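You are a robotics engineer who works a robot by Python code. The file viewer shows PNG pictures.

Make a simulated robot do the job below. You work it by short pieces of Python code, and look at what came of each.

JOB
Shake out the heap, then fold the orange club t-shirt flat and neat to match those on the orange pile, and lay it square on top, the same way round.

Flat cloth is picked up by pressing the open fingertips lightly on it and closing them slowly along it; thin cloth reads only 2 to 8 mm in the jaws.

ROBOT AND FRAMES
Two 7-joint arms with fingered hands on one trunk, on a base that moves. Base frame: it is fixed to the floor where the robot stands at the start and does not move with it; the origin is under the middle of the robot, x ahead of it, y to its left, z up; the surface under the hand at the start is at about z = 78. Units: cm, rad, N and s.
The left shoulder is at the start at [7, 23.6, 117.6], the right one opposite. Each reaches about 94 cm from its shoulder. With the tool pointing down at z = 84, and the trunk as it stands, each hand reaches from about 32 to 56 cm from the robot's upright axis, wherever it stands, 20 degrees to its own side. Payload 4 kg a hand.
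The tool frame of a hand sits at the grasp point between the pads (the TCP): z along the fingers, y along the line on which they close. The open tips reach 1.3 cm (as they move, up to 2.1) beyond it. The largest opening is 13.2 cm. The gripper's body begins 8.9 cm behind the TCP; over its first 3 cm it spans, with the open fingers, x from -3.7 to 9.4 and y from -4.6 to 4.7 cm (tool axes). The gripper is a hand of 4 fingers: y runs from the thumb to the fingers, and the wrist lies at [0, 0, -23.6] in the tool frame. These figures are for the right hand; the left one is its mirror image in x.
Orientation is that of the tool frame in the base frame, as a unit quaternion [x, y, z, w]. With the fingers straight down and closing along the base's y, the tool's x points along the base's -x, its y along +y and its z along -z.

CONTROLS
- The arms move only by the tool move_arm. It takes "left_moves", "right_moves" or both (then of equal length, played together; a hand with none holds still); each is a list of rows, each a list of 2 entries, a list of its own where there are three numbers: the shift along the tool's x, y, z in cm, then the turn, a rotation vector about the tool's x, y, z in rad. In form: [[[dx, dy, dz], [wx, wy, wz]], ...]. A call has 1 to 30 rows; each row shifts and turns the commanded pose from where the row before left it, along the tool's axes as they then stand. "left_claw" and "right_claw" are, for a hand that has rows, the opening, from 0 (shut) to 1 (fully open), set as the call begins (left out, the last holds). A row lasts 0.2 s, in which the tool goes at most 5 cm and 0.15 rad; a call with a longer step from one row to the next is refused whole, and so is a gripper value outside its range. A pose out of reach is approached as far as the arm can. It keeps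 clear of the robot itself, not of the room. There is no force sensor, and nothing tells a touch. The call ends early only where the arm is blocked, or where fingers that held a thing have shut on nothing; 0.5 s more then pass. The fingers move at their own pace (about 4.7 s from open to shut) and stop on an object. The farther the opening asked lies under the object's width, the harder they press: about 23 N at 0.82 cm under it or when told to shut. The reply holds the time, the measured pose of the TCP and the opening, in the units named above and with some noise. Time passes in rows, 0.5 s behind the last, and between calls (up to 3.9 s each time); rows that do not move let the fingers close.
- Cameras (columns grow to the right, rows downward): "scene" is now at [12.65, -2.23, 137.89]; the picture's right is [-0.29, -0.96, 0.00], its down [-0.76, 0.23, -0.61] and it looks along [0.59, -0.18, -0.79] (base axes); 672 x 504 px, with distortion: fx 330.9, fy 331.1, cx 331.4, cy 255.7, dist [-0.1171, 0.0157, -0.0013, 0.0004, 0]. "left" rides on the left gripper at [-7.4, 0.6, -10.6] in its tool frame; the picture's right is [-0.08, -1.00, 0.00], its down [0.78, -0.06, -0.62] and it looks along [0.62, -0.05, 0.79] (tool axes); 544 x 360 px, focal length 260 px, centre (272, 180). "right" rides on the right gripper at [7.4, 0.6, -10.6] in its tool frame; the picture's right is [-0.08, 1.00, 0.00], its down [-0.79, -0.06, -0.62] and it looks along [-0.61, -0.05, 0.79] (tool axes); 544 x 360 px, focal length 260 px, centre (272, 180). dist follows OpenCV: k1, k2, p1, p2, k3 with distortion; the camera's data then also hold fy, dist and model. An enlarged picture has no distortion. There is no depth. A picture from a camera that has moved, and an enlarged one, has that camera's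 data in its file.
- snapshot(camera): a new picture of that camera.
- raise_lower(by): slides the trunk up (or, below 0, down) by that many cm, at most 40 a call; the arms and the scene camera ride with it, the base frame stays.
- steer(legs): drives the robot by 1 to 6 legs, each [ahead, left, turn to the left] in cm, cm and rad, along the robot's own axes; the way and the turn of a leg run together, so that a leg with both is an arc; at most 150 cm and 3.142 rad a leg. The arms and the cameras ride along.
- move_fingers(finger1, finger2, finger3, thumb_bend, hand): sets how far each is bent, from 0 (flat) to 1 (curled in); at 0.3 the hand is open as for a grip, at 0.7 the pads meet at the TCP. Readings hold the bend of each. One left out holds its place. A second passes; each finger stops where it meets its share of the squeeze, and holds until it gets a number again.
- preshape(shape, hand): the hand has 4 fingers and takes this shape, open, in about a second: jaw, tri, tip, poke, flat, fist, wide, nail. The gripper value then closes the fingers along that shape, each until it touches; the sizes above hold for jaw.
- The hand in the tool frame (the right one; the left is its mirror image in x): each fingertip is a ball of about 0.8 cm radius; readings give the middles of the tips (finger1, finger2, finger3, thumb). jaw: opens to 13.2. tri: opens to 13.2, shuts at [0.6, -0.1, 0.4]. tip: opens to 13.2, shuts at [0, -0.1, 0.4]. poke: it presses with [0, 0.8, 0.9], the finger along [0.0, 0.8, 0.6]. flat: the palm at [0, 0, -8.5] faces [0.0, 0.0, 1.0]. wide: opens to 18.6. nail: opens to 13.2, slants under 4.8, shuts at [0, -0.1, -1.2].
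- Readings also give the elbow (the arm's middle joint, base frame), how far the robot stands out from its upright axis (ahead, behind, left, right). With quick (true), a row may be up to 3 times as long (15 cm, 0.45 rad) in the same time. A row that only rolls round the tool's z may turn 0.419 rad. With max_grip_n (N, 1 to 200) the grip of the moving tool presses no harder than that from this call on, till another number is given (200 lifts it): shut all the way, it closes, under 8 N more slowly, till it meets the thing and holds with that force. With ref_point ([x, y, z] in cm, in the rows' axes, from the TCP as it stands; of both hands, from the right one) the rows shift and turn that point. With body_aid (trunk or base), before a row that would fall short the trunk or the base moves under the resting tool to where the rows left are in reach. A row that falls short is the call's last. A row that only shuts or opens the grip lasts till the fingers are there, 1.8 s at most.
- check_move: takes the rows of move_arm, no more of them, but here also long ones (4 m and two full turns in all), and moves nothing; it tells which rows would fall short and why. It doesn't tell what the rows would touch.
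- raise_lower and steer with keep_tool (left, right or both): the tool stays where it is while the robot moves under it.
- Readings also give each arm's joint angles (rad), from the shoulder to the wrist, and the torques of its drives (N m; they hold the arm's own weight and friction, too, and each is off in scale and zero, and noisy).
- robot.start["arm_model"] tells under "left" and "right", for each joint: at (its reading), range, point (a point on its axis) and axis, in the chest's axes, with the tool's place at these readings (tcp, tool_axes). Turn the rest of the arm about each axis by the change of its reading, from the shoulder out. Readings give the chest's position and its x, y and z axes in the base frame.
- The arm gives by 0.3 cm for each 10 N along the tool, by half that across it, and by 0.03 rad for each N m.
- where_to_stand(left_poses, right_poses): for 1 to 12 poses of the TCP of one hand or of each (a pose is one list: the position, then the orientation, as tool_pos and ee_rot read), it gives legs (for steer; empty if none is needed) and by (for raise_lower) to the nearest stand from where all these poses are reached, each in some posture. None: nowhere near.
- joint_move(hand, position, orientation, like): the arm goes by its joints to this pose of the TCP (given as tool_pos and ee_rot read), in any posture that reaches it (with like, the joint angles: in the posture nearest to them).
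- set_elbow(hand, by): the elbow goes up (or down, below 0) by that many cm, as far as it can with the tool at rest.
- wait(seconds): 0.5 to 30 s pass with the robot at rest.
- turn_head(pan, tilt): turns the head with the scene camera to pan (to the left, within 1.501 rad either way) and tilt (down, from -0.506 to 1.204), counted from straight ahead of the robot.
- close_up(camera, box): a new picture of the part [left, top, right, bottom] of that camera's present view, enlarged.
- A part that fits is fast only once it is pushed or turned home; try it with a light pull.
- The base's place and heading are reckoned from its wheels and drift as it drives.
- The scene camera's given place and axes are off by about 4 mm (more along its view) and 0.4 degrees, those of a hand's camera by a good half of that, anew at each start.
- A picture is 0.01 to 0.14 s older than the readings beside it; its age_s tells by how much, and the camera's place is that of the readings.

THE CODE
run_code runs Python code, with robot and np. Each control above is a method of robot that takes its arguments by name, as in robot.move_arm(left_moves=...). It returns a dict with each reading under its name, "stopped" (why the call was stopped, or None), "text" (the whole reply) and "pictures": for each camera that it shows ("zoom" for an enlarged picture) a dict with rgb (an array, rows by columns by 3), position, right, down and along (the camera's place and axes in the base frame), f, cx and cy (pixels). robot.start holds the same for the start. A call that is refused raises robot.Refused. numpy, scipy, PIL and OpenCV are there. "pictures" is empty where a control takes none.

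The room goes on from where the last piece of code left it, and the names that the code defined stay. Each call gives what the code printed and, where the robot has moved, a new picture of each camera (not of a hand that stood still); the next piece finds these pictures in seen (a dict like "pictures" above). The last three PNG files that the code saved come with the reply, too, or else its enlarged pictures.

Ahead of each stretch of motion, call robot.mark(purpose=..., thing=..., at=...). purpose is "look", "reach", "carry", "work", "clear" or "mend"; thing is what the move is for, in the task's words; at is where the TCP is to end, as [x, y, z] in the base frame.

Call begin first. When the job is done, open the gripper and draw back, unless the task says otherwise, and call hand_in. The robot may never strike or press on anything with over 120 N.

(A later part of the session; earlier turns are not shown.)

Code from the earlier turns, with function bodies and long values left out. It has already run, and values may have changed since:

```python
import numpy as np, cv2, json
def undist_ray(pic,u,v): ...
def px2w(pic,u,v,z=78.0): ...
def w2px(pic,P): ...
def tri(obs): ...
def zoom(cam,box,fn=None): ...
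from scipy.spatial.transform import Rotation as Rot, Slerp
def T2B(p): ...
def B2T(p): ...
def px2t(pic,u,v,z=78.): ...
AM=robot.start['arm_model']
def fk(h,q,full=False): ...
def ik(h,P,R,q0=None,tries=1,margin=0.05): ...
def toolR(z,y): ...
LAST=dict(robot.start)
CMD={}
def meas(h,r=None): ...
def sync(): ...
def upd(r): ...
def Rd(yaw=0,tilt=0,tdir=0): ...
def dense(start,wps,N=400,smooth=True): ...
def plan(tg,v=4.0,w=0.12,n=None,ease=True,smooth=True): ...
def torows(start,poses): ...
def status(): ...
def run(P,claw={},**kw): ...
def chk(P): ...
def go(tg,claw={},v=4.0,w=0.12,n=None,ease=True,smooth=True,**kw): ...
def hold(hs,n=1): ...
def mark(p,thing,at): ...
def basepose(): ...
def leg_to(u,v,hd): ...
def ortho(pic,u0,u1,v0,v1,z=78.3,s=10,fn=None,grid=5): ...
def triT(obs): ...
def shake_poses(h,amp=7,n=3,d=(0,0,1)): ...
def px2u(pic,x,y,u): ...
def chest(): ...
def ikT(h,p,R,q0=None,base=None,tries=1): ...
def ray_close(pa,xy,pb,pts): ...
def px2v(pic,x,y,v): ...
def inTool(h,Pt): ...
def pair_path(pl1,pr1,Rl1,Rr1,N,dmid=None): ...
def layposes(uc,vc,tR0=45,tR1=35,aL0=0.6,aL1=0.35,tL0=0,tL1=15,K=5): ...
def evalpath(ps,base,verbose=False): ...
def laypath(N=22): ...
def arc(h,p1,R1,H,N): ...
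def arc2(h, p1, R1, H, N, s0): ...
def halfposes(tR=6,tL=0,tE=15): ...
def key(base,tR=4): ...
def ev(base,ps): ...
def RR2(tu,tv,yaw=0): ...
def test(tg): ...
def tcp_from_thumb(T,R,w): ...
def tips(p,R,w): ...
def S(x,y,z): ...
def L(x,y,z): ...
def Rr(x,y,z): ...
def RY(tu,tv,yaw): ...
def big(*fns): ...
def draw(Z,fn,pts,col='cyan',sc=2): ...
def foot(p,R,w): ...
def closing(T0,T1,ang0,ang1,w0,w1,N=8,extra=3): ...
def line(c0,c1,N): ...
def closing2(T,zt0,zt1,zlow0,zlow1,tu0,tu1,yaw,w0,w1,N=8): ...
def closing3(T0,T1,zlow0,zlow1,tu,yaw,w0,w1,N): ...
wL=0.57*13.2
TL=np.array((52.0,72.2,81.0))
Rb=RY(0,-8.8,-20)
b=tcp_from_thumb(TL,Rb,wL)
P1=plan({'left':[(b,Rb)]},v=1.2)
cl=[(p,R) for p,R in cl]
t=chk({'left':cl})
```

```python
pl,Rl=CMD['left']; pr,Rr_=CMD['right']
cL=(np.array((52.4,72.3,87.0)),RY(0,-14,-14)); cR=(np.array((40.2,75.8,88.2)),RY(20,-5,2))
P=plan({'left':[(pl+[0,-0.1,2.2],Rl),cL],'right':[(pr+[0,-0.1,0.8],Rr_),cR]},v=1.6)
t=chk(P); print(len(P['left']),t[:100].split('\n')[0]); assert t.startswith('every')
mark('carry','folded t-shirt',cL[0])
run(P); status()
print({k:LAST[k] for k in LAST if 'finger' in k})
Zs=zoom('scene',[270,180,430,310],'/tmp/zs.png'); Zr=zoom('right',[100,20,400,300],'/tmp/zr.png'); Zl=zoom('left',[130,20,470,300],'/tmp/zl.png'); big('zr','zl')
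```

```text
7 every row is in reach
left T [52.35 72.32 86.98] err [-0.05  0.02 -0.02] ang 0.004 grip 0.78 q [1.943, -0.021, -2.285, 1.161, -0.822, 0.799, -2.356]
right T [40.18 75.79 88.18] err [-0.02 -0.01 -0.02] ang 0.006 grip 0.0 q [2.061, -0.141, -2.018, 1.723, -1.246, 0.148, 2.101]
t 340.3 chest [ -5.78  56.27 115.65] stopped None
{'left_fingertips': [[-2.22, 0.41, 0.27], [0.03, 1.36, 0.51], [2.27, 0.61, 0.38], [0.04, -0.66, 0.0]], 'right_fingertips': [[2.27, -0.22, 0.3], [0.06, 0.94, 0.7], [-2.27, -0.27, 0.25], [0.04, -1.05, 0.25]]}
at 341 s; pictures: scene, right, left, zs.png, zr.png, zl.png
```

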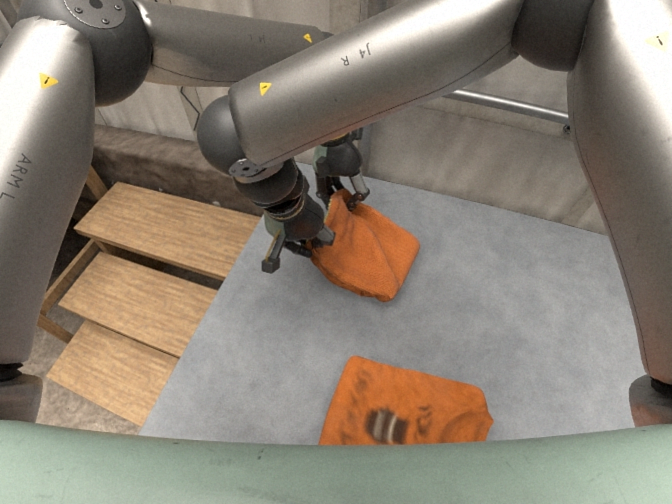

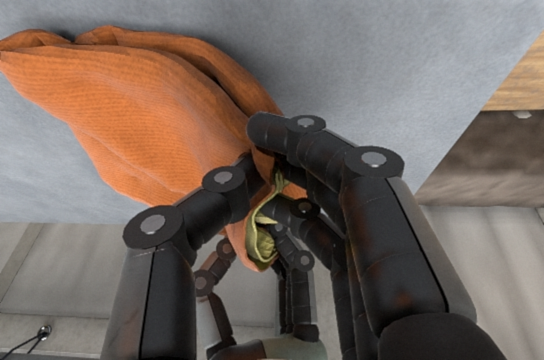

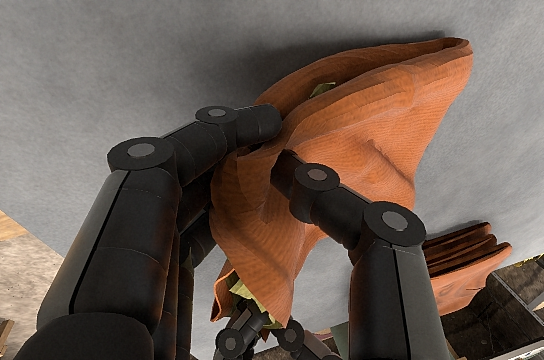

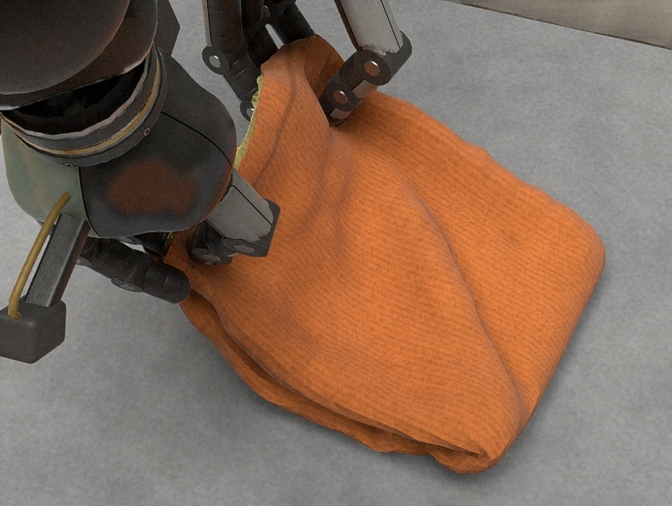

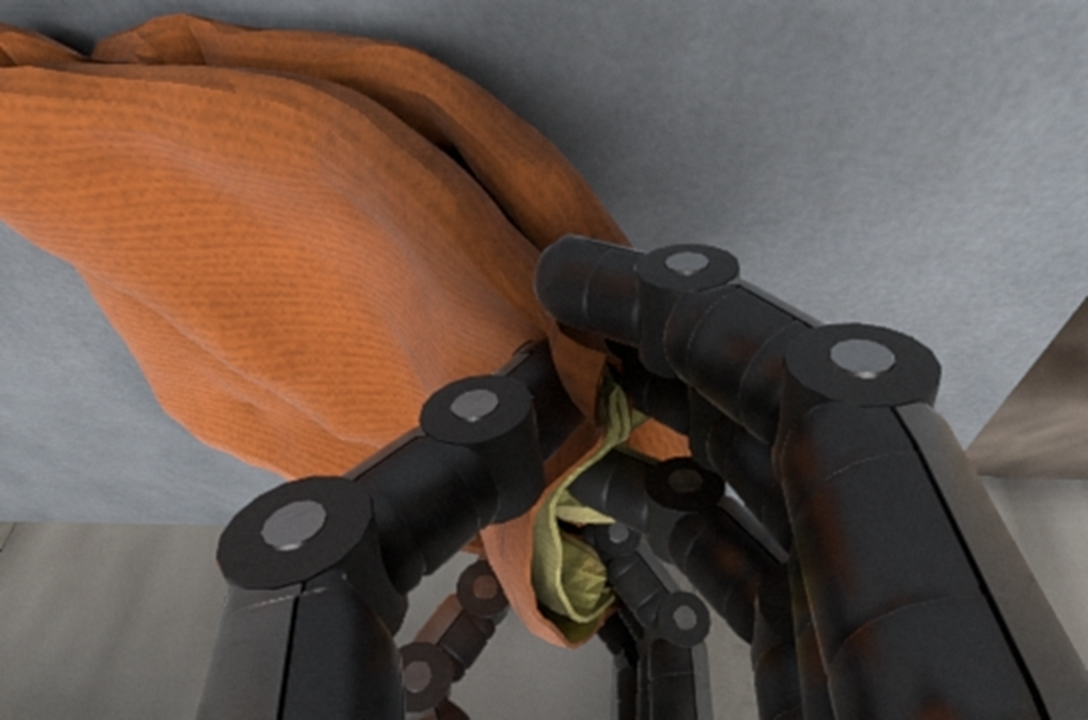

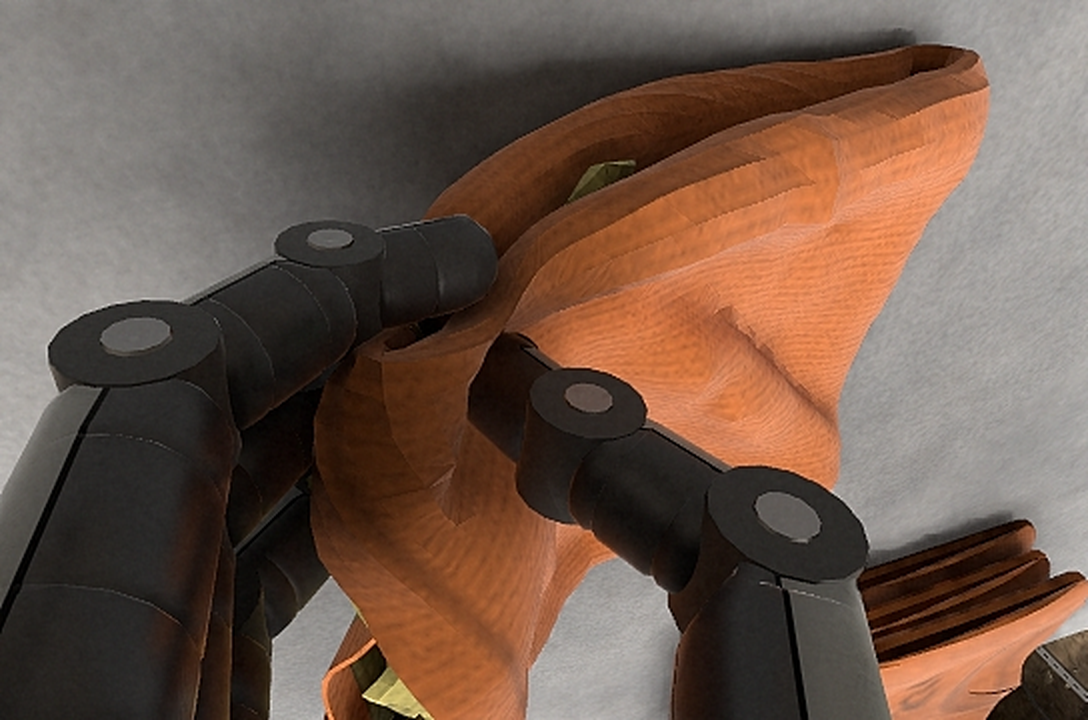

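```python
def emu(base,p,R):
    u0,v0,h0=basepose(); d=np.radians(h0-base[2]); Rz=Rot.from_euler('z',d).as_matrix()
    q=Rz@(np.array(p,float)-np.array([base[0],base[1],0]))+np.array([u0,v0,0]); return q,Rz@R
print(basepose(), B2T([0,0,0]))
UR,UL=8.3,20.7
def laykeys(tuR=12,tuL=-3,tv0=10,tv1=35):
    Rk=[(65,102,tv0),(58,101.3,tv0+6),(52,97,(tv0+tv1)/2+3),(47,91.5,tv1-3),(42.6,86,tv1),(36,86.5,tv1),(34,93,tv1-10)]
    Lk=[(65,99.7,tv0),(58.5,99,tv0+6),(53,95.3,(tv0+tv1)/2+3),(48.7,90.7,tv1-3),(44.9,86,tv1),(37,86.5,tv1),(35,93,tv1-10)]
    return {'right':[((UR,v,z),RY(tuR,t,0)) for v,z,t in Rk],'left':[((UL,v,z),RY(tuL,t,0)) for v,z,t in Lk]}
hangL=(np.array((51.6,60,101)),RY(-3,0,-7)); hangR=(np.array((39.3,61.5,103.3)),RY(16,0,-7))
def trial(base,K):
    tg={'left':[hangL]+[emu(base,p,R) for p,R in K['left']],'right':[hangR]+[emu(base,p,R) for p,R in K['right']]}
    Pp={h:[] for h in tg}
    for h in tg:
        c=CMD[h]
        for k in tg[h]:
            Pp[h]+=line(c,k,3); c=k
    t=chk(Pp); return t.split('\nleft fingertips')[0].split('\nright fingertips')[0]
K=laykeys()
for base in [(-30,48,0),(-35,48,0),(-35,45,0),(-35,52,-10),(-32,55,-15),(-30,58,-20),(-35,55,-15),(-38,50,-10)]:
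    print(base,trial(base,K)[:330].replace('\n',' | '))
```

```text
(np.float64(-6.008346001242488), np.float64(56.124011602248764), np.float64(18.35431249609062)) [-35.12  45.23   0.  ]
(-30, 48, 0) left hand would fall short: row 2, 3, 4, 14, 15, 16, 17, 18, 19, 20, 21, 22, 23, 24 (row 2: the arm would meet the other arm; short by 2.9 cm and 0.035 rad; no clear posture reaches the last pose from here; it does with the base 0.0 cm ahead and -20.0 to the left and the trunk moved by 30.0; with body_aid the robot looks for a p
(-35, 48, 0) left hand would fall short: row 2, 3, 4, 13, 14, 15, 16, 17, 18, 19, 20, 21, 22, 23, 24 (row 2: the arm would meet the other arm; short by 2.9 cm and 0.035 rad; no clear posture reaches the last pose from here; it does with the base 0.0 cm ahead and -30.0 to the left; with body_aid the robot looks for a place from which the rows
(-35, 45, 0) left hand would fall short: row 2, 3, 4, 14, 15, 16, 17, 18, 19, 20, 21, 22, 23, 24 (row 2: the arm would meet the other arm; short by 2.9 cm and 0.035 rad; no clear posture reaches the last pose from here; it does with the base 0.0 cm ahead and -20.0 to the left and the trunk moved by 30.0; with body_aid the robot looks for a p
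(-35, 52, -10) left hand would fall short: row 2, 3, 4, 15, 16, 17, 18, 19, 20, 21, 22, 23, 24 (row 2: the arm would meet the other arm; short by 2.9 cm and 0.035 rad; no clear posture reaches the last pose from here; it does with the base 0.0 cm ahead and -20.0 to the left; it does with the tool turned by [-0.401, -0.349, 0.035] rad about the
(-32, 55, -15) left hand would fall short: row 2, 3, 4, 16, 17, 18, 19, 20, 21, 22, 23, 24 (row 2: the arm would meet the other arm; short by 2.9 cm and 0.035 rad; no clear posture reaches the last pose from here; it does with the base 7.1 cm ahead and -7.1 to the left and the trunk moved by 30.0; it does with the tool turned by [-0.367, -0.38
(-30, 58, -20) left hand would fall short: row 2, 3, 4, 17, 18, 19, 20, 21, 22, 23, 24 (row 2: the arm would meet the other arm; short by 2.9 cm and 0.035 rad; no clear posture reaches the last pose from here; it does with the base 7.1 cm ahead and -7.1 to the left and the trunk moved by 30.0; it does with the tool turned by [-0.332, -0.401, 0
(-35, 55, -15) left hand would fall short: row 2, 3, 4, 15, 16, 17, 18, 19, 20, 21, 22, 23, 24 (row 2: the arm would meet the other arm; short by 2.9 cm and 0.035 rad; no clear posture reaches the last pose from here; it does with the base 0.0 cm ahead and -20.0 to the left; it does with the tool turned by [-0.367, -0.384, 0.035] rad about the
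(-38, 50, -10) left hand would fall short: row 2, 3, 4, 15, 16, 17, 18, 19, 20, 21, 22, 23, 24 (row 2: the arm would meet the other arm; short by 2.9 cm and 0.035 rad; no clear posture reaches the last pose from here; it does with the base 0.0 cm ahead and -20.0 to the left; it does with the tool turned by [-0.401, -0.349, 0.035] rad about the
at 341 s; pictures: scene
```

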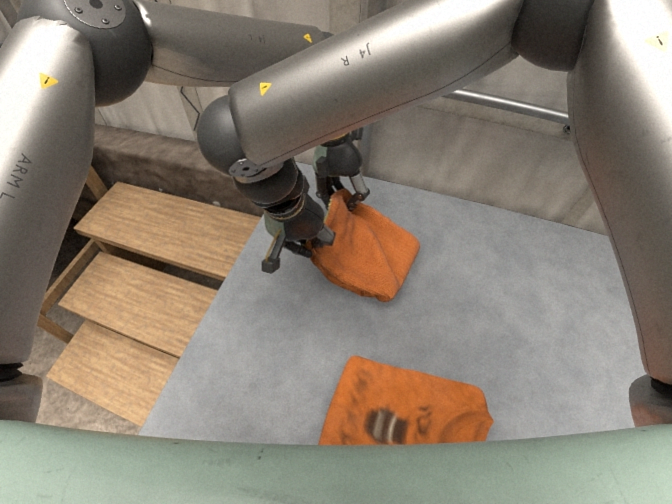

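```python
print([ (h,AM[h]['range']) for h in AM] if 'range' in AM['left'] else AM['left'].keys())
def emu(base,p,R):
    u0,v0,h0=basepose(); d=np.radians(h0-base[2]); Rz=Rot.from_euler('z',d).as_matrix()
    dz=base[3] if len(base)>3 else 0
    q=Rz@(np.array(p,float)-np.array([base[0],base[1],dz]))+np.array([u0,v0,0]); return q,Rz@R
def trial(base,K,n0=5,n=3):
    tg={h:[emu(base,p,R) for p,R in K[h]] for h in K}
    Pp={h:[] for h in tg}
    for h in tg:
        c=CMD[h]
        for i,k in enumerate(tg[h]):
            Pp[h]+=line(c,k,n0 if i==0 else n); c=k
    t=chk(Pp); t=t.split('\nleft fingertips')[0].split('\nright fingertips')[0]
    import re
    return ' | '.join(re.sub(r'; (no clear|another|the last pose|with body).*','',x) for x in t.split('\n'))
for tv0,tv1 in((10,35),(5,20)):
  K=laykeys(tuR=14,tv0=tv0,tv1=tv1)
  for base in [(-30,48,0,0),(-30,48,0,12),(-26,45,0,12),(-26,45,0,24),(-28,55,-15,0),(-28,55,-15,12),(-24,52,-15,12),(-24,52,-15,24),(-24,58,-25,12),(-20,58,-25,24)]:
    print(tv1,base,trial(base,K)[:330])
```

```text
[('left', [[-1.15192, 2.96706], [-0.40143, 2.56563], [-2.56563, 2.56563], [0.03491, 2.51327], [-1.46608, 1.46608], [-2.00713, 2.00713], [-3.00197, 3.00197]]), ('right', [[-1.15192, 2.96706], [-0.40143, 2.56563], [-2.56563, 2.56563], [0.03491, 2.51327], [-1.46608, 1.46608], [-2.00713, 2.00713], [-3.00197, 3.00197]])]
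35 (-30, 48, 0, 0) left hand would fall short: row 13, 14, 15, 16, 17, 18, 19, 20, 21, 22, 23 (row 13: the arm would meet the robot's body; short by 2.0 cm and 0.035 rad | right hand would fall short: row 22, 23 (row 22: joint 4 at its end (1 is at the shoulder); short by 2.4 cm and 0.052 rad
35 (-30, 48, 0, 12) left hand would fall short: row 14, 15, 16, 17, 18, 19, 20 (row 14: joint 2, 5 at its end (1 is at the shoulder); short by 1.7 cm and 0.035 rad
35 (-26, 45, 0, 12) left hand would fall short: row 16, 17, 18, 19, 20, 21, 22, 23 (row 16: joint 2, 5 at its end (1 is at the shoulder); short by 2.0 cm and 0.017 rad | right hand would fall short: row 23 (row 23: joint 4 at its end (1 is at the shoulder); short by 2.1 cm and 0.052 rad
35 (-26, 45, 0, 24) left hand would fall short: row 15, 16, 17, 18, 19, 20, 21, 22, 23 (row 15: joint 2, 5 at its end (1 is at the shoulder); short by 1.5 cm and 0.017 rad
35 (-28, 55, -15, 0) left hand would fall short: row 15, 16, 17, 18, 19, 20, 21, 22, 23 (row 15: the arm would meet the robot's body; short by 0.8 cm and 0.0 rad
35 (-28, 55, -15, 12) left hand would fall short: row 16, 17, 18, 19, 20, 21, 22, 23 (row 16: joint 2, 5 at its end (1 is at the shoulder); short by 1.1 cm and 0.017 rad
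35 (-24, 52, -15, 12) left hand would fall short: row 18, 19, 20, 21, 22, 23 (row 18: joint 2, 5 at its end (1 is at the shoulder); short by 1.9 cm and 0.0 rad
35 (-24, 52, -15, 24) left hand would fall short: row 17, 18, 19, 20, 21, 22, 23 (row 17: joint 2, 5 at its end (1 is at the shoulder); short by 1.6 cm and 0.017 rad
35 (-24, 58, -25, 12) left hand would fall short: row 18, 19, 20, 21, 22, 23 (row 18: joint 2, 5 at its end (1 is at the shoulder); short by 0.7 cm and 0.0 rad
35 (-20, 58, -25, 24) left hand would fall short: row 18, 19, 20, 21, 22, 23 (row 18: joint 2, 5 at its end (1 is at the shoulder); short by 2.8 cm and 0.0 rad
20 (-30, 48, 0, 0) left hand would fall short: row 18, 19, 20, 21, 22, 23 (row 18: the arm would meet the robot's body; short by 2.6 cm and 0.0 rad | right hand would fall short: row 21, 22, 23 (row 21: joint 4, 5 at its end (1 is at the shoulder); short by 2.2 cm and 0.052 rad
20 (-30, 48, 0, 12) left hand would fall short: row 18, 19, 20 (row 18: joint 2, 5 at its end (1 is at the shoulder); short by 1.1 cm and 0.0 rad
20 (-26, 45, 0, 12) left hand would fall short: row 20 (row 20: joint 2, 5 at its end (1 is at the shoulder); short by 1.7 cm and 0.0 rad | right hand would fall short: row 23 (row 23: joint 4, 5 at its end (1 is at the shoulder); short by 2.2 cm and 0.052 rad
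20 (-26, 45, 0, 24) left hand would fall short: row 19, 20, 21 (row 19: the arm would meet the robot's body; short by 1.9 cm and 0.0 rad
20 (-28, 55, -15, 0) left hand would fall short: row 20 (row 20: the arm would meet the robot's body; short by 1.7 cm and 0.0 rad
20 (-28, 55, -15, 12) left hand would fall short: row 20 (row 20: joint 2, 5 at its end (1 is at the shoulder); short by 1.6 cm and 0.0 rad
20 (-24, 52, -15, 12) right hand would fall short: row 5 (row 5: the arm would meet the robot's body; short by 2.8 cm and 0.07 rad
20 (-24, 52, -15, 24) every row is in reach
20 (-24, 58, -25, 12) every row is in reach
20 (-20, 58, -25, 24) right hand would fall short: row 5 (row 5: the arm would meet the robot's body; short by 6.5 cm and 0.175 rad
at 341 s; pictures: scene
```

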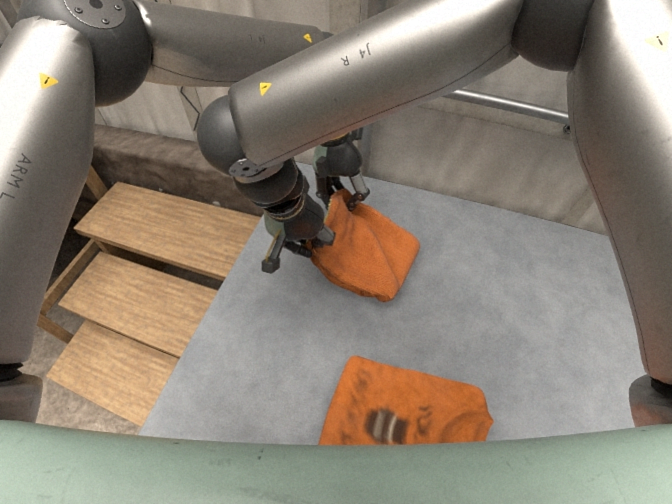

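```python
def laykeys(tuR=13,tuL=-2,tv0=12,tv1=33):
    Rk=[(65,102,tv0),(58,101.3,tv0+6),(52,97,(tv0+tv1)/2+3),(47,91.5,tv1-3),(42.6,86,tv1),(36,86.5,tv1-12),(34,93,tv1-22)]
    Lk=[(65,99.7,tv0),(58.5,99,tv0+6),(53,95.3,(tv0+tv1)/2+3),(48.7,90.7,tv1-3),(44.9,86,tv1),(37,86.5,tv1-16),(35,93,tv1-26)]
    return {'right':[((UR,v,z),RY(tuR,t,0)) for v,z,t in Rk],'left':[((UL,v,z),RY(tuL,t,0)) for v,z,t in Lk]}
K=laykeys()
for hd in (-12,-18,-24):
  for u in (-26,-31):
    for v in (46,50,54):
      for dz in (10,16):
        base=(u,v,hd,dz); t=trial(base,K)
        t=t.replace(' hand would fall short','').replace('the arm would meet ','').replace(' (1 is at the shoulder)','')
        print(base,t[:200])
```

```text
(-26, 46, -12, 10) right: row 5 (row 5: the robot's body; short by 2.9 cm and 0.07 rad
(-26, 46, -12, 16) right: row 5 (row 5: the robot's body; short by 3.0 cm and 0.07 rad
(-26, 50, -12, 10) every row is in reach
(-26, 50, -12, 16) every row is in reach
(-26, 54, -12, 10) left: row 17, 18, 19 (row 17: joint 2, 5 at its end; short by 2.1 cm and 0.017 rad
(-26, 54, -12, 16) left: row 16, 17, 18, 19, 20 (row 16: joint 2, 5 at its end; short by 1.0 cm and 0.017 rad
(-31, 46, -12, 10) every row is in reach
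(-31, 46, -12, 16) right: row 5 (row 5: the robot's body; short by 1.8 cm and 0.035 rad
(-31, 50, -12, 10) every row is in reach
(-31, 50, -12, 16) left: row 17 (row 17: joint 2, 5 at its end; short by 1.0 cm and 0.017 rad
(-31, 54, -12, 10) left: row 16, 17, 18, 19, 20 (row 16: joint 2, 5 at its end; short by 1.9 cm and 0.017 rad
(-31, 54, -12, 16) left: row 15, 16, 17, 18, 19, 20, 21 (row 15: joint 2, 5 at its end; short by 0.6 cm and 0.0 rad
(-26, 46, -18, 10) right: row 4, 5 (row 4: the robot's body; short by 2.3 cm and 0.052 rad
(-26, 46, -18, 16) right: row 4, 5 (row 4: the robot's body; short by 2.0 cm and 0.035 rad
(-26, 50, -18, 10) every row is in reach
(-26, 50, -18, 16) right: row 5 (row 5: the robot's body; short by 2.0 cm and 0.052 rad
(-26, 54, -18, 10) every row is in reach
(-26, 54, -18, 16) every row is in reach
(-31, 46, -18, 10) right: row 4, 5 (row 4: the robot's body; short by 2.1 cm and 0.052 rad
(-31, 46, -18, 16) right: row 4, 5 (row 4: the robot's body; short by 3.2 cm and 0.07 rad
(-31, 50, -18, 10) every row is in reach
(-31, 50, -18, 16) every row is in reach
(-31, 54, -18, 10) every row is in reach
(-31, 54, -18, 16) left: row 17 (row 17: joint 2, 3, 5 at its end; short by 0.6 cm and 0.017 rad
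(-26, 46, -24, 10) right: row 4, 5, 6 (row 4: the robot's body; short by 5.5 cm and 0.122 rad
(-26, 46, -24, 16) right: row 4, 5, 6 (row 4: the robot's body; short by 6.5 cm and 0.14 rad
(-26, 50, -24, 10) right: row 4, 5 (row 4: the robot's body; short by 1.1 cm and 0.035 rad
(-26, 50, -24, 16) right: row 4, 5 (row 4: the robot's body; short by 1.1 cm and 0.035 rad
(-26, 54, -24, 10) every row is in reach
(-26, 54, -24, 16) every row is in reach
(-31, 46, -24, 10) right: row 4, 5, 6 (row 4: the robot's body; short by 7.3 cm and 0.175 rad
(-31, 46, -24, 16) right: row 4, 5, 6 (row 4: the robot's body; short by 7.2 cm and 0.175 rad
(-31, 50, -24, 10) right: row 5 (row 5: the robot's body; short by 6.6 cm and 0.175 rad
(-31, 50, -24, 16) right: row 4, 5 (row 4: the robot's body; short by 2.0 cm and 0.052 rad
(-31, 54, -24, 10) every row is in reach
(-31, 54, -24, 16) every row is in reach
at 341 s; pictures: scene
```

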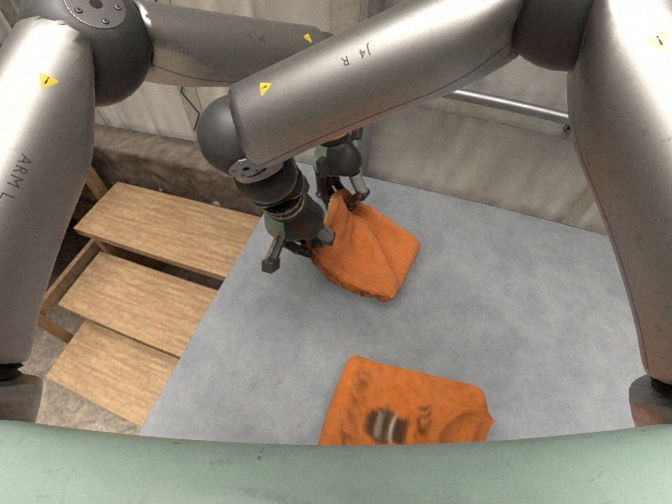

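```python
mark('carry','folded t-shirt',(46,74,98))
r=upd(robot.raise_lower(by=10)); sync(); status()
print({k:LAST[k] for k in LAST if 'finger' in k})
Zs=zoom('scene',[250,180,430,330],'/tmp/zs.png'); Zr=zoom('right',[100,0,400,280],'/tmp/zr.png'); Zl=zoom('left',[130,0,470,280],'/tmp/zl.png'); big('zr','zl')
```

```text
left T [52.49 72.33 96.89] err [0. 0. 0.] ang 0.000 grip 0.68 q [1.925, -0.017, -2.255, 1.143, -0.867, 0.784, -2.389]
right T [40.28 75.8  98.05] err [0. 0. 0.] ang 0.000 grip 0.0 q [2.065, -0.147, -2.028, 1.723, -1.236, 0.152, 2.105]
t 342.6 chest [ -5.66  56.3  125.75] stopped None
{'left_fingertips': [[-2.22, 0.41, 0.27], [0.09, 1.3, 0.59], [2.27, 0.61, 0.38], [0.04, -0.66, 0.0]], 'right_fingertips': [[2.27, -0.22, 0.3], [0.06, 0.94, 0.7], [-2.27, -0.27, 0.25], [0.04, -1.05, 0.25]]}
at 343 s; pictures: scene, right, left, zs.png, zr.png, zl.png
```

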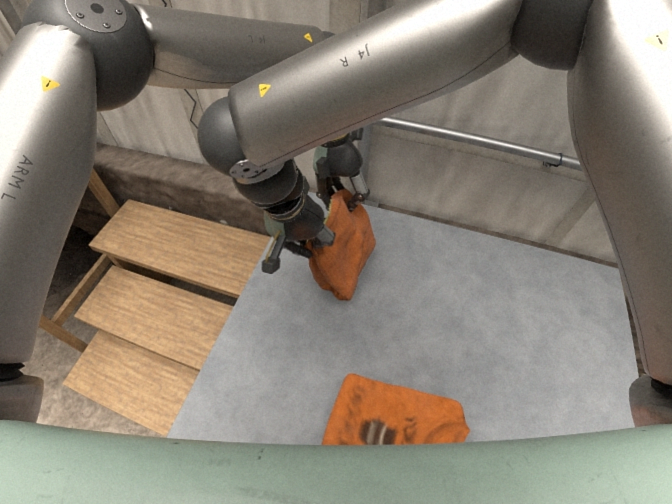

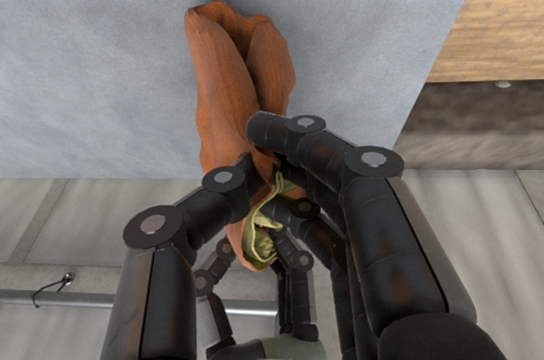

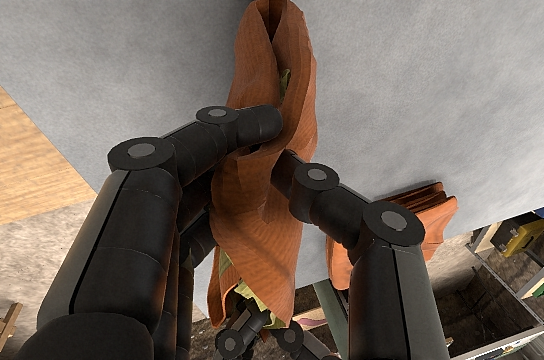

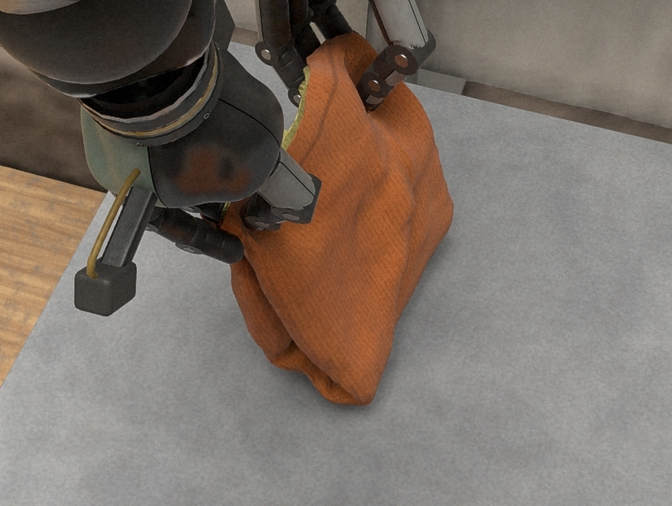

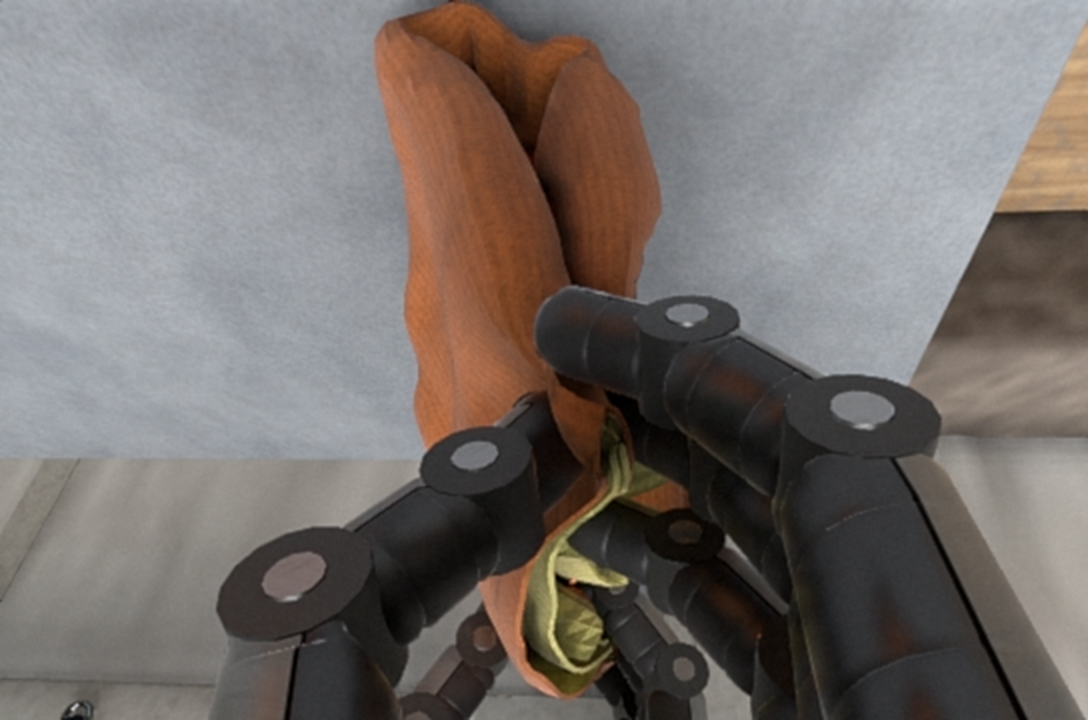

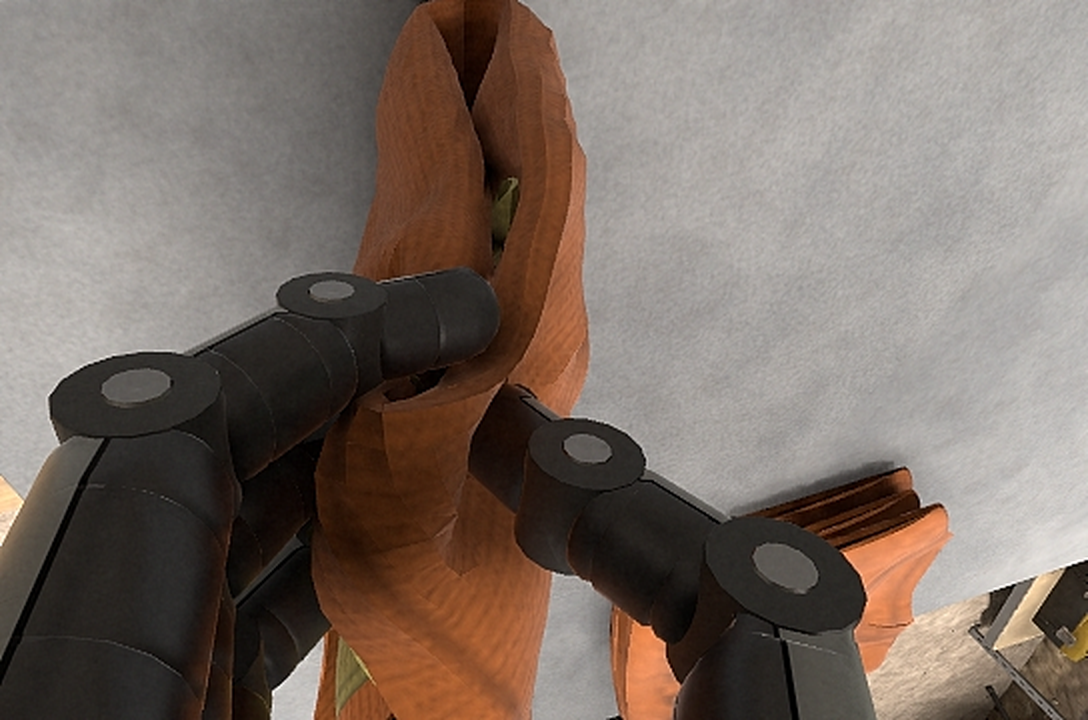

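```python
BASE=(-29,51,-17,0)
eR=emu(BASE,(8.2,63.5,106.5),RY(13,12,0)); eL=emu(BASE,(20.7,63.5,104.8),RY(-2,12,0))
print(eR[0],eL[0])
N=18
Pp=pair_path(eL[0],eR[0],eL[1],eR[1],N)
for h in Pp:
    z0=CMD[h][0][2]; z1=Pp[h][-1][0][2]
    for i,(p,R) in enumerate(Pp[h]):
        s=min(1,(i+1)/7); p[2]=z0+(z1-z0)*(3*s*s-2*s**3)
t=chk(Pp); print(t[:400])
for h in Pp:
    rw=np.array(torows(CMD[h],Pp[h])); print(np.linalg.norm(rw[:,0],axis=1).max(),np.linalg.norm(rw[:,1],axis=1).max())
print(leg_to(*BASE[:3]))
```

```text
[ 17.1   87.84 106.5 ] [ 27.29  95.08 104.8 ]
every row is in reach
left fingertips at the last pose, as now bent (base frame): [[50.9, 64.2, 104.6], [48.6, 63.1, 104.5], [47.6, 60.9, 104.7], [50.2, 61.7, 104.7]]
right fingertips at the last pose, as now bent (base frame): [[40.1, 51.4, 105.7], [40.7, 53.8, 106.0], [43.1, 54.6, 106.7], [42.2, 52.5, 106.0]]
2.6383581464225263 0.059402987372044226
2.4725098072876484 0.04470112995789215
[-23.42039567868734, -4.9297680361028196, -0.6170491578357562]
at 343 s; pictures: scene
```

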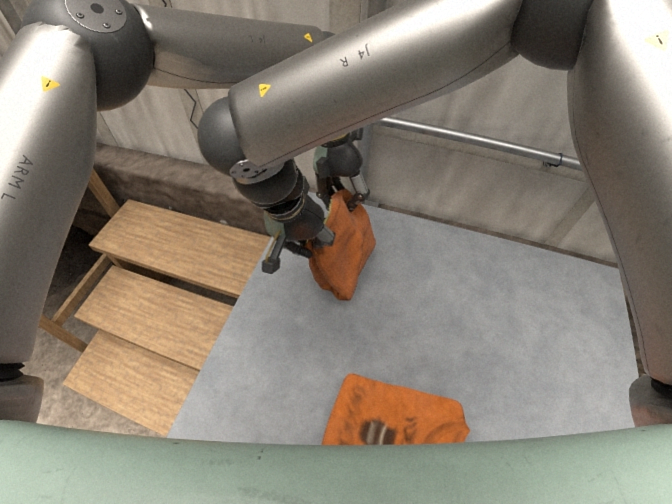

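```python
eR=emu(BASE,(8.4,62.5,106.5),RY(13,12,0)); eL=emu(BASE,(20.9,62.5,104.8),RY(-2,12,0))
N=15
Pp=pair_path(eL[0],eR[0],eL[1],eR[1],N)
for h in Pp:
    z0=CMD[h][0][2]; z1=Pp[h][-1][0][2]
    for i,(p,R) in enumerate(Pp[h]):
        s=min(1,(i+1)/6); p[2]=z0+(z1-z0)*(3*s*s-2*s**3)
t=chk(Pp); print(t[:60]); assert t.startswith('every')
mark('carry','folded t-shirt',(14.6,62.5,105.6))
run(Pp); status()
lg=leg_to(*BASE[:3]); r=upd(robot.steer(legs=[lg])); sync(); status(); print(basepose())
print({k:LAST[k] for k in LAST if 'finger' in k})
```

```text
every row is in reach
left fingertips at the last pose, as n
left T [ 27.77  94.31 104.8 ] err [-0.26 -0.07 -0.  ] ang 0.006 grip 0.37 q [2.342, 0.606, -2.26, 2.073, -1.33, 0.483, -1.592]
right T [ 17.64  87.22 106.59] err [-0.2   0.07  0.09] ang 0.008 grip 0.0 q [2.168, -0.225, -1.634, 1.881, -1.058, 0.201, 1.901]
t 346.4 chest [ -5.89  56.37 125.61] stopped None
left T [ 20.17  62.62 104.83] err [0. 0. 0.] ang 0.000 grip 0.37 q [2.342, 0.604, -2.26, 2.073, -1.332, 0.483, -1.592]
right T [  7.85  62.53 106.54] err [0. 0. 0.] ang 0.000 grip 0.0 q [2.166, -0.225, -1.635, 1.881, -1.058, 0.199, 1.899]
t 349.3 chest [-29.16  50.81 125.62] stopped None
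(np.float64(-29.657716074148073), np.float64(50.84405940977982), np.float64(-16.42422566835035))
{'left_fingertips': [[-2.3, 0.23, 0.2], [-0.06, 1.42, 0.63], [2.29, 0.46, 0.34], [0.0, -0.67, 0.0]], 'right_fingertips': [[2.31, -0.31, 0.23], [0.04, 0.86, 0.84], [-2.26, -0.36, 0.2], [-0.02, -0.89, 0.31]]}
at 350 s; pictures: scene, right, left
```

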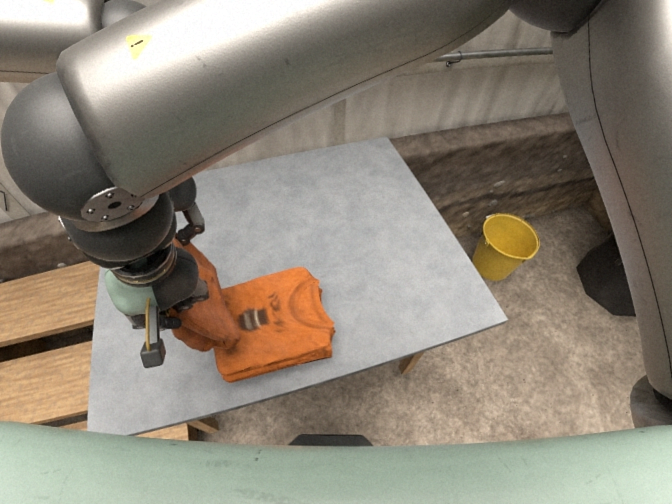

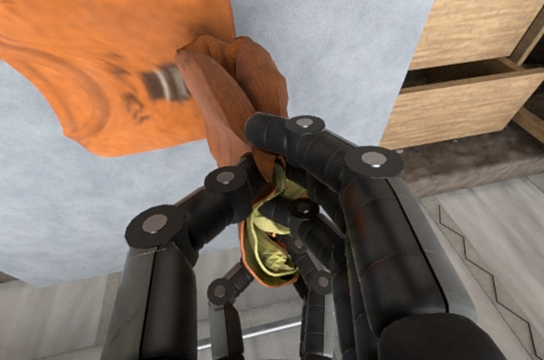

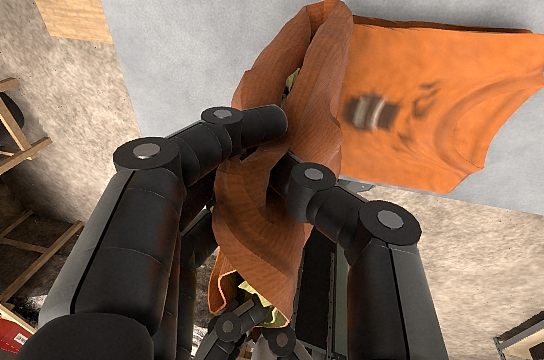

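```python
Zs=zoom('scene',[150,230,350,400],'/tmp/zs.png'); Zr=zoom('right',[0,0,320,200],'/tmp/zr.png'); Zl=zoom('left',[220,0,544,215],'/tmp/zl.png'); big('zr','zl','zs')
```

```text
at 350 s; pictures: zr.png, zl.png, zs.png
```

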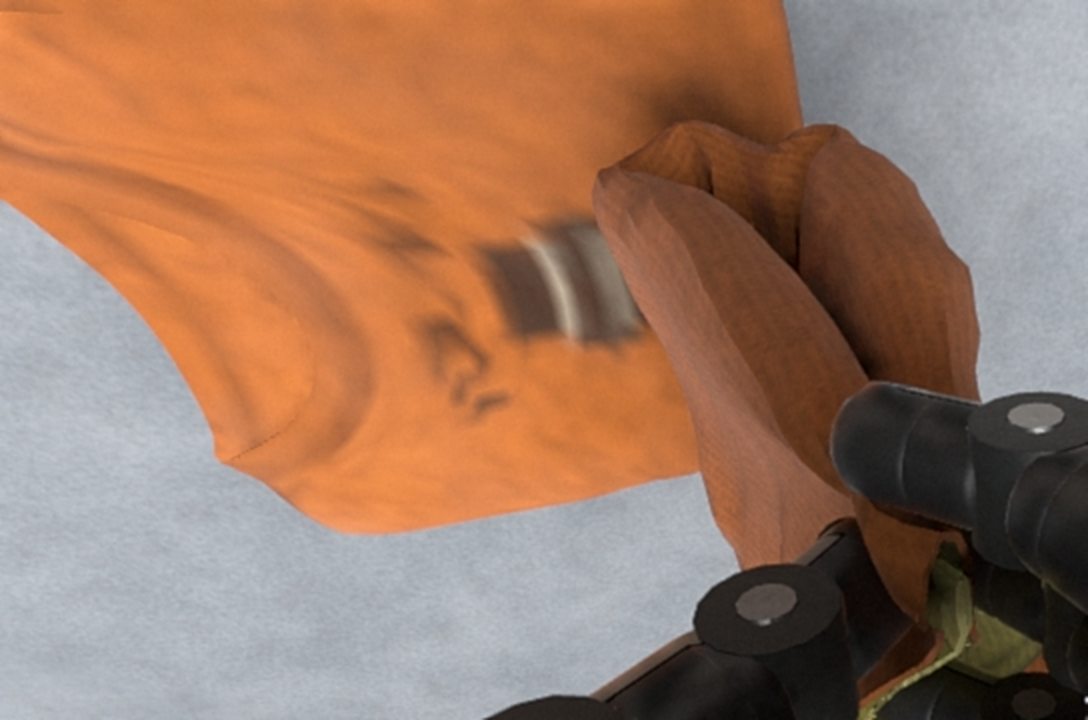

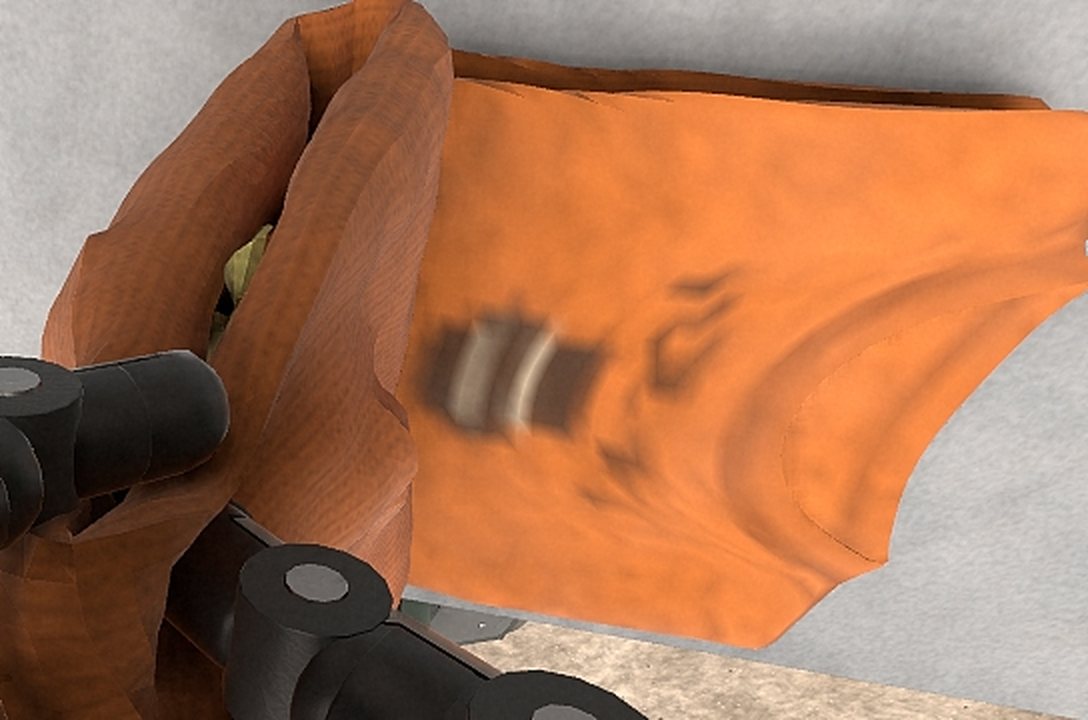

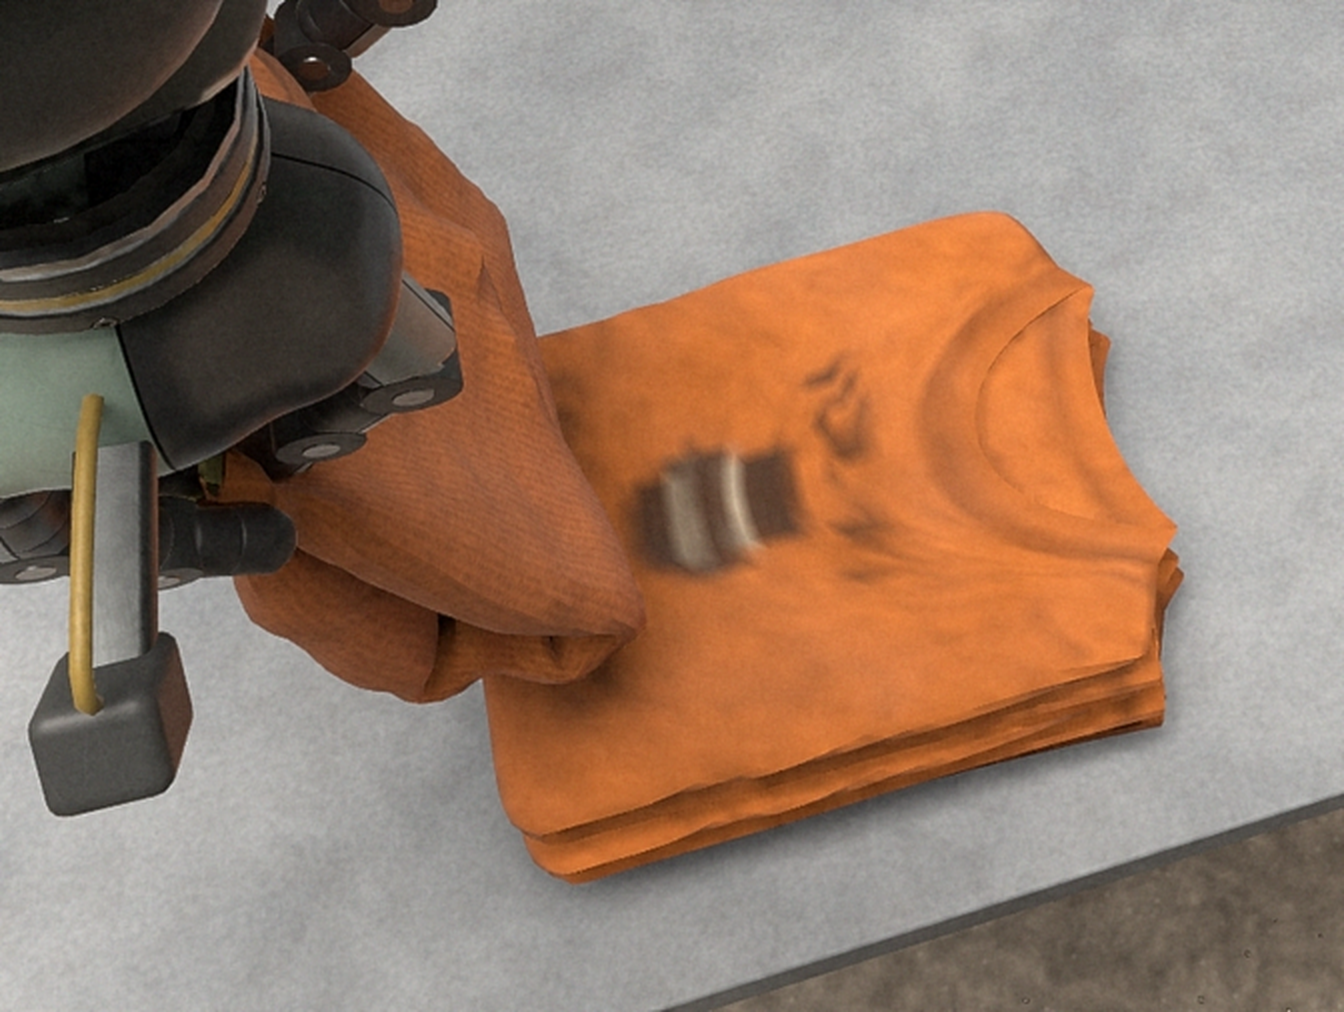

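```python
def T3(*obs): 
    p,e=triT([(z,x/2,y/2) for z,x,y in obs]); return np.round(p,1),e
print('pile near collar tip',T3((Zs,1177,527),(Zl,887,563)))
print('pile far collar tip',T3((Zs,1093,290),(Zr,218,460)))
print('print corner a',T3((Zs,790,447),(Zl,605,345),(Zr,513,338)),'b',T3((Zs,803,533),(Zl,570,433),(Zr,483,246)))
print('pile near edge S',S(535,835,82.8),S(780,770,82.8),S(1145,658,82.8),'L',L(760,648,83),L(410,585,83))
print('pile far edge S',S(995,212,83),S(770,268,83),S(540,337,83),'R',Rr(345,533,83),Rr(695,472,83),'L',L(455,78,83),L(1085,110,83))
print('pile fold end S',S(484,685,83),S(503,800,83),'R',Rr(785,10,83),Rr(802,120,83))
print('packet near bottom: hem side',T3((Zs,638,632),(Zr,600,172)),'mid',T3((Zs,560,684),(Zr,690,122)),'chest kink',T3((Zs,425,700),(Zr,835,127)),'notch',T3((Zs,487,680),(Zr,770,146)))
print('chest side edge',T3((Zs,247,620),(Zr,970,268)))
for z in (85,86,87,88): print(z,L(440,30,z),L(360,0,z),L(290,18,z),S(508,225,z))
```

```text
pile near collar tip (array([ 9.5, 38.4, 82.8]), array([0.29, 0.29]))
pile far collar tip (array([20.2, 39.1, 83.3]), array([0.6, 0.6]))
print corner a (array([16.6, 51.6, 83.7]), array([0.51, 0.03, 0.51])) b (array([13.1, 51.7, 83.6]), array([0.51, 0.17, 0.52]))
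pile near edge S [ 5.  62.1 82.8] [ 4.8 54.  82.8] [ 5.  41.1 82.8] L [ 4.6 40.4 83. ] [ 4.5 55.3 83. ]
pile far edge S [24.4 41.8 83. ] [24.4 50.9 83. ] [23.8 60.  83. ] R [25.9 41.2 83. ] [25.4 56.5 83. ] L [23.7 58.7 83. ] [24.8 41.7 83. ]
pile fold end S [10.5 63.2 83. ] [ 6.3 62.9 83. ] R [ 7.8 63.1 83. ] [11.  63.2 83. ]
packet near bottom: hem side (array([ 9.2, 57. , 88. ]), array([0.56, 0.56])) mid (array([ 8.6, 59.8, 87. ]), array([0.52, 0.52])) chest kink (array([ 9.2, 63.9, 87.1]), array([0.46, 0.46])) notch (array([ 9.2, 61.9, 87.6]), array([0.57, 0.57]))
chest side edge (array([  6. ,  64.2, 101.5]), array([0.33, 0.33]))
85 [25.1 59.6 85. ] [25.5 61.9 85. ] [24.9 63.8 85. ] [27.9 60.3 85. ]
86 [25.2 59.6 86. ] [25.6 61.9 86. ] [25.  63.7 86. ] [27.2 60.1 86. ]
87 [25.3 59.7 87. ] [25.7 61.9 87. ] [25.1 63.6 87. ] [26.4 59.8 87. ]
88 [25.4 59.7 88. ] [25.8 61.8 88. ] [25.2 63.5 88. ] [25.7 59.6 88. ]
at 350 s; pictures: none, as the robot has not moved
```

```python
def keys(Rk,Lk,yR=0,yL=0):
    return {'right':[((u,v,z),RY(tu,tv,yR)) for u,v,z,tu,tv in Rk],'left':[((u,v,z),RY(tu,tv,yL)) for u,v,z,tu,tv in Lk]}
for v0,tv in ((67.5,22),(67,26),(66,22)):
    Rk=[(7.3,v0,103.6,11,tv),(7.4,63,102.1,11,tv+1),(7.7,56,100.2,11,25),(8.1,51.5,96.8,11,28),(8.3,47,91.8,11,31),(8.4,43,86.2,11,33)]
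    Lk=[(19.9,v0,101.0,-7,tv),(20.0,63.2,99.6,-7,tv+1),(20.4,56.9,97.8,-7,25),(20.8,52.9,94.8,-7,28),(21.0,48.9,90.7,-7,31),(21.1,45.5,86.2,-7,33)]
    P=plan(keys(Rk,Lk),v=2.2)
    print(v0,tv,len(P['left']),chk(P)[:250].split('\nleft fingertips')[0])
```

```text
67.5 22 20 every row is in reach
67 26 19 every row is in reach
66 22 18 every row is in reach
at 350 s; pictures: scene
```

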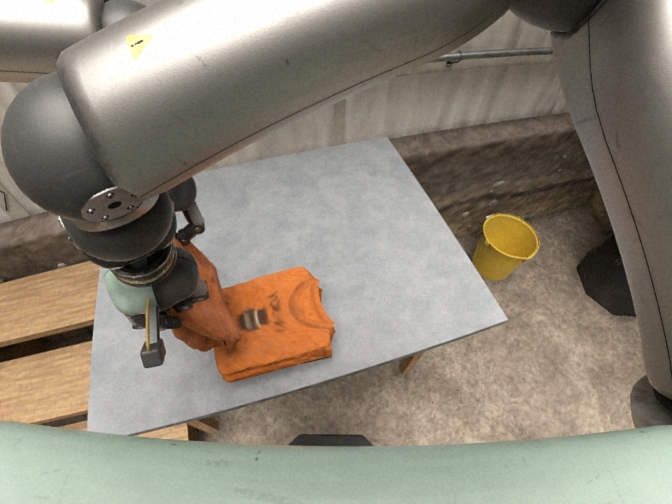

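```python
P=plan(keys([(7.5,66.8,104.0,11,22)],[(20.1,66.8,101.3,-7,22)]),v=1.5,w=0.06)
t=chk(P); print(len(P['left']),t[:60]); assert t.startswith('every')
mark('carry','folded t-shirt',(14.7,44,86))
run(P); status()
Zs=zoom('scene',[130,230,350,400],'/tmp/zs.png'); Zr=zoom('right',[0,0,320,200],'/tmp/zr.png'); Zl=zoom('left',[220,0,544,215],'/tmp/zl.png'); big('zr','zl','zs')
```

```text
6 every row is in reach
left fingertips at the last pose, as n
left T [ 20.13  66.81 101.3 ] err [0.03 0.01 0.  ] ang 0.003 grip 0.31 q [2.286, 0.492, -2.412, 2.012, -1.333, 0.501, -1.676]
right T [  7.53  66.76 103.96] err [ 0.03 -0.04 -0.04] ang 0.002 grip 0.0 q [2.03, -0.222, -1.67, 1.873, -0.927, 0.072, 1.874]
t 351.9 chest [-29.1   50.79 125.66] stopped None
at 353 s; pictures: scene, right, left, zr.png, zl.png, zs.png
```

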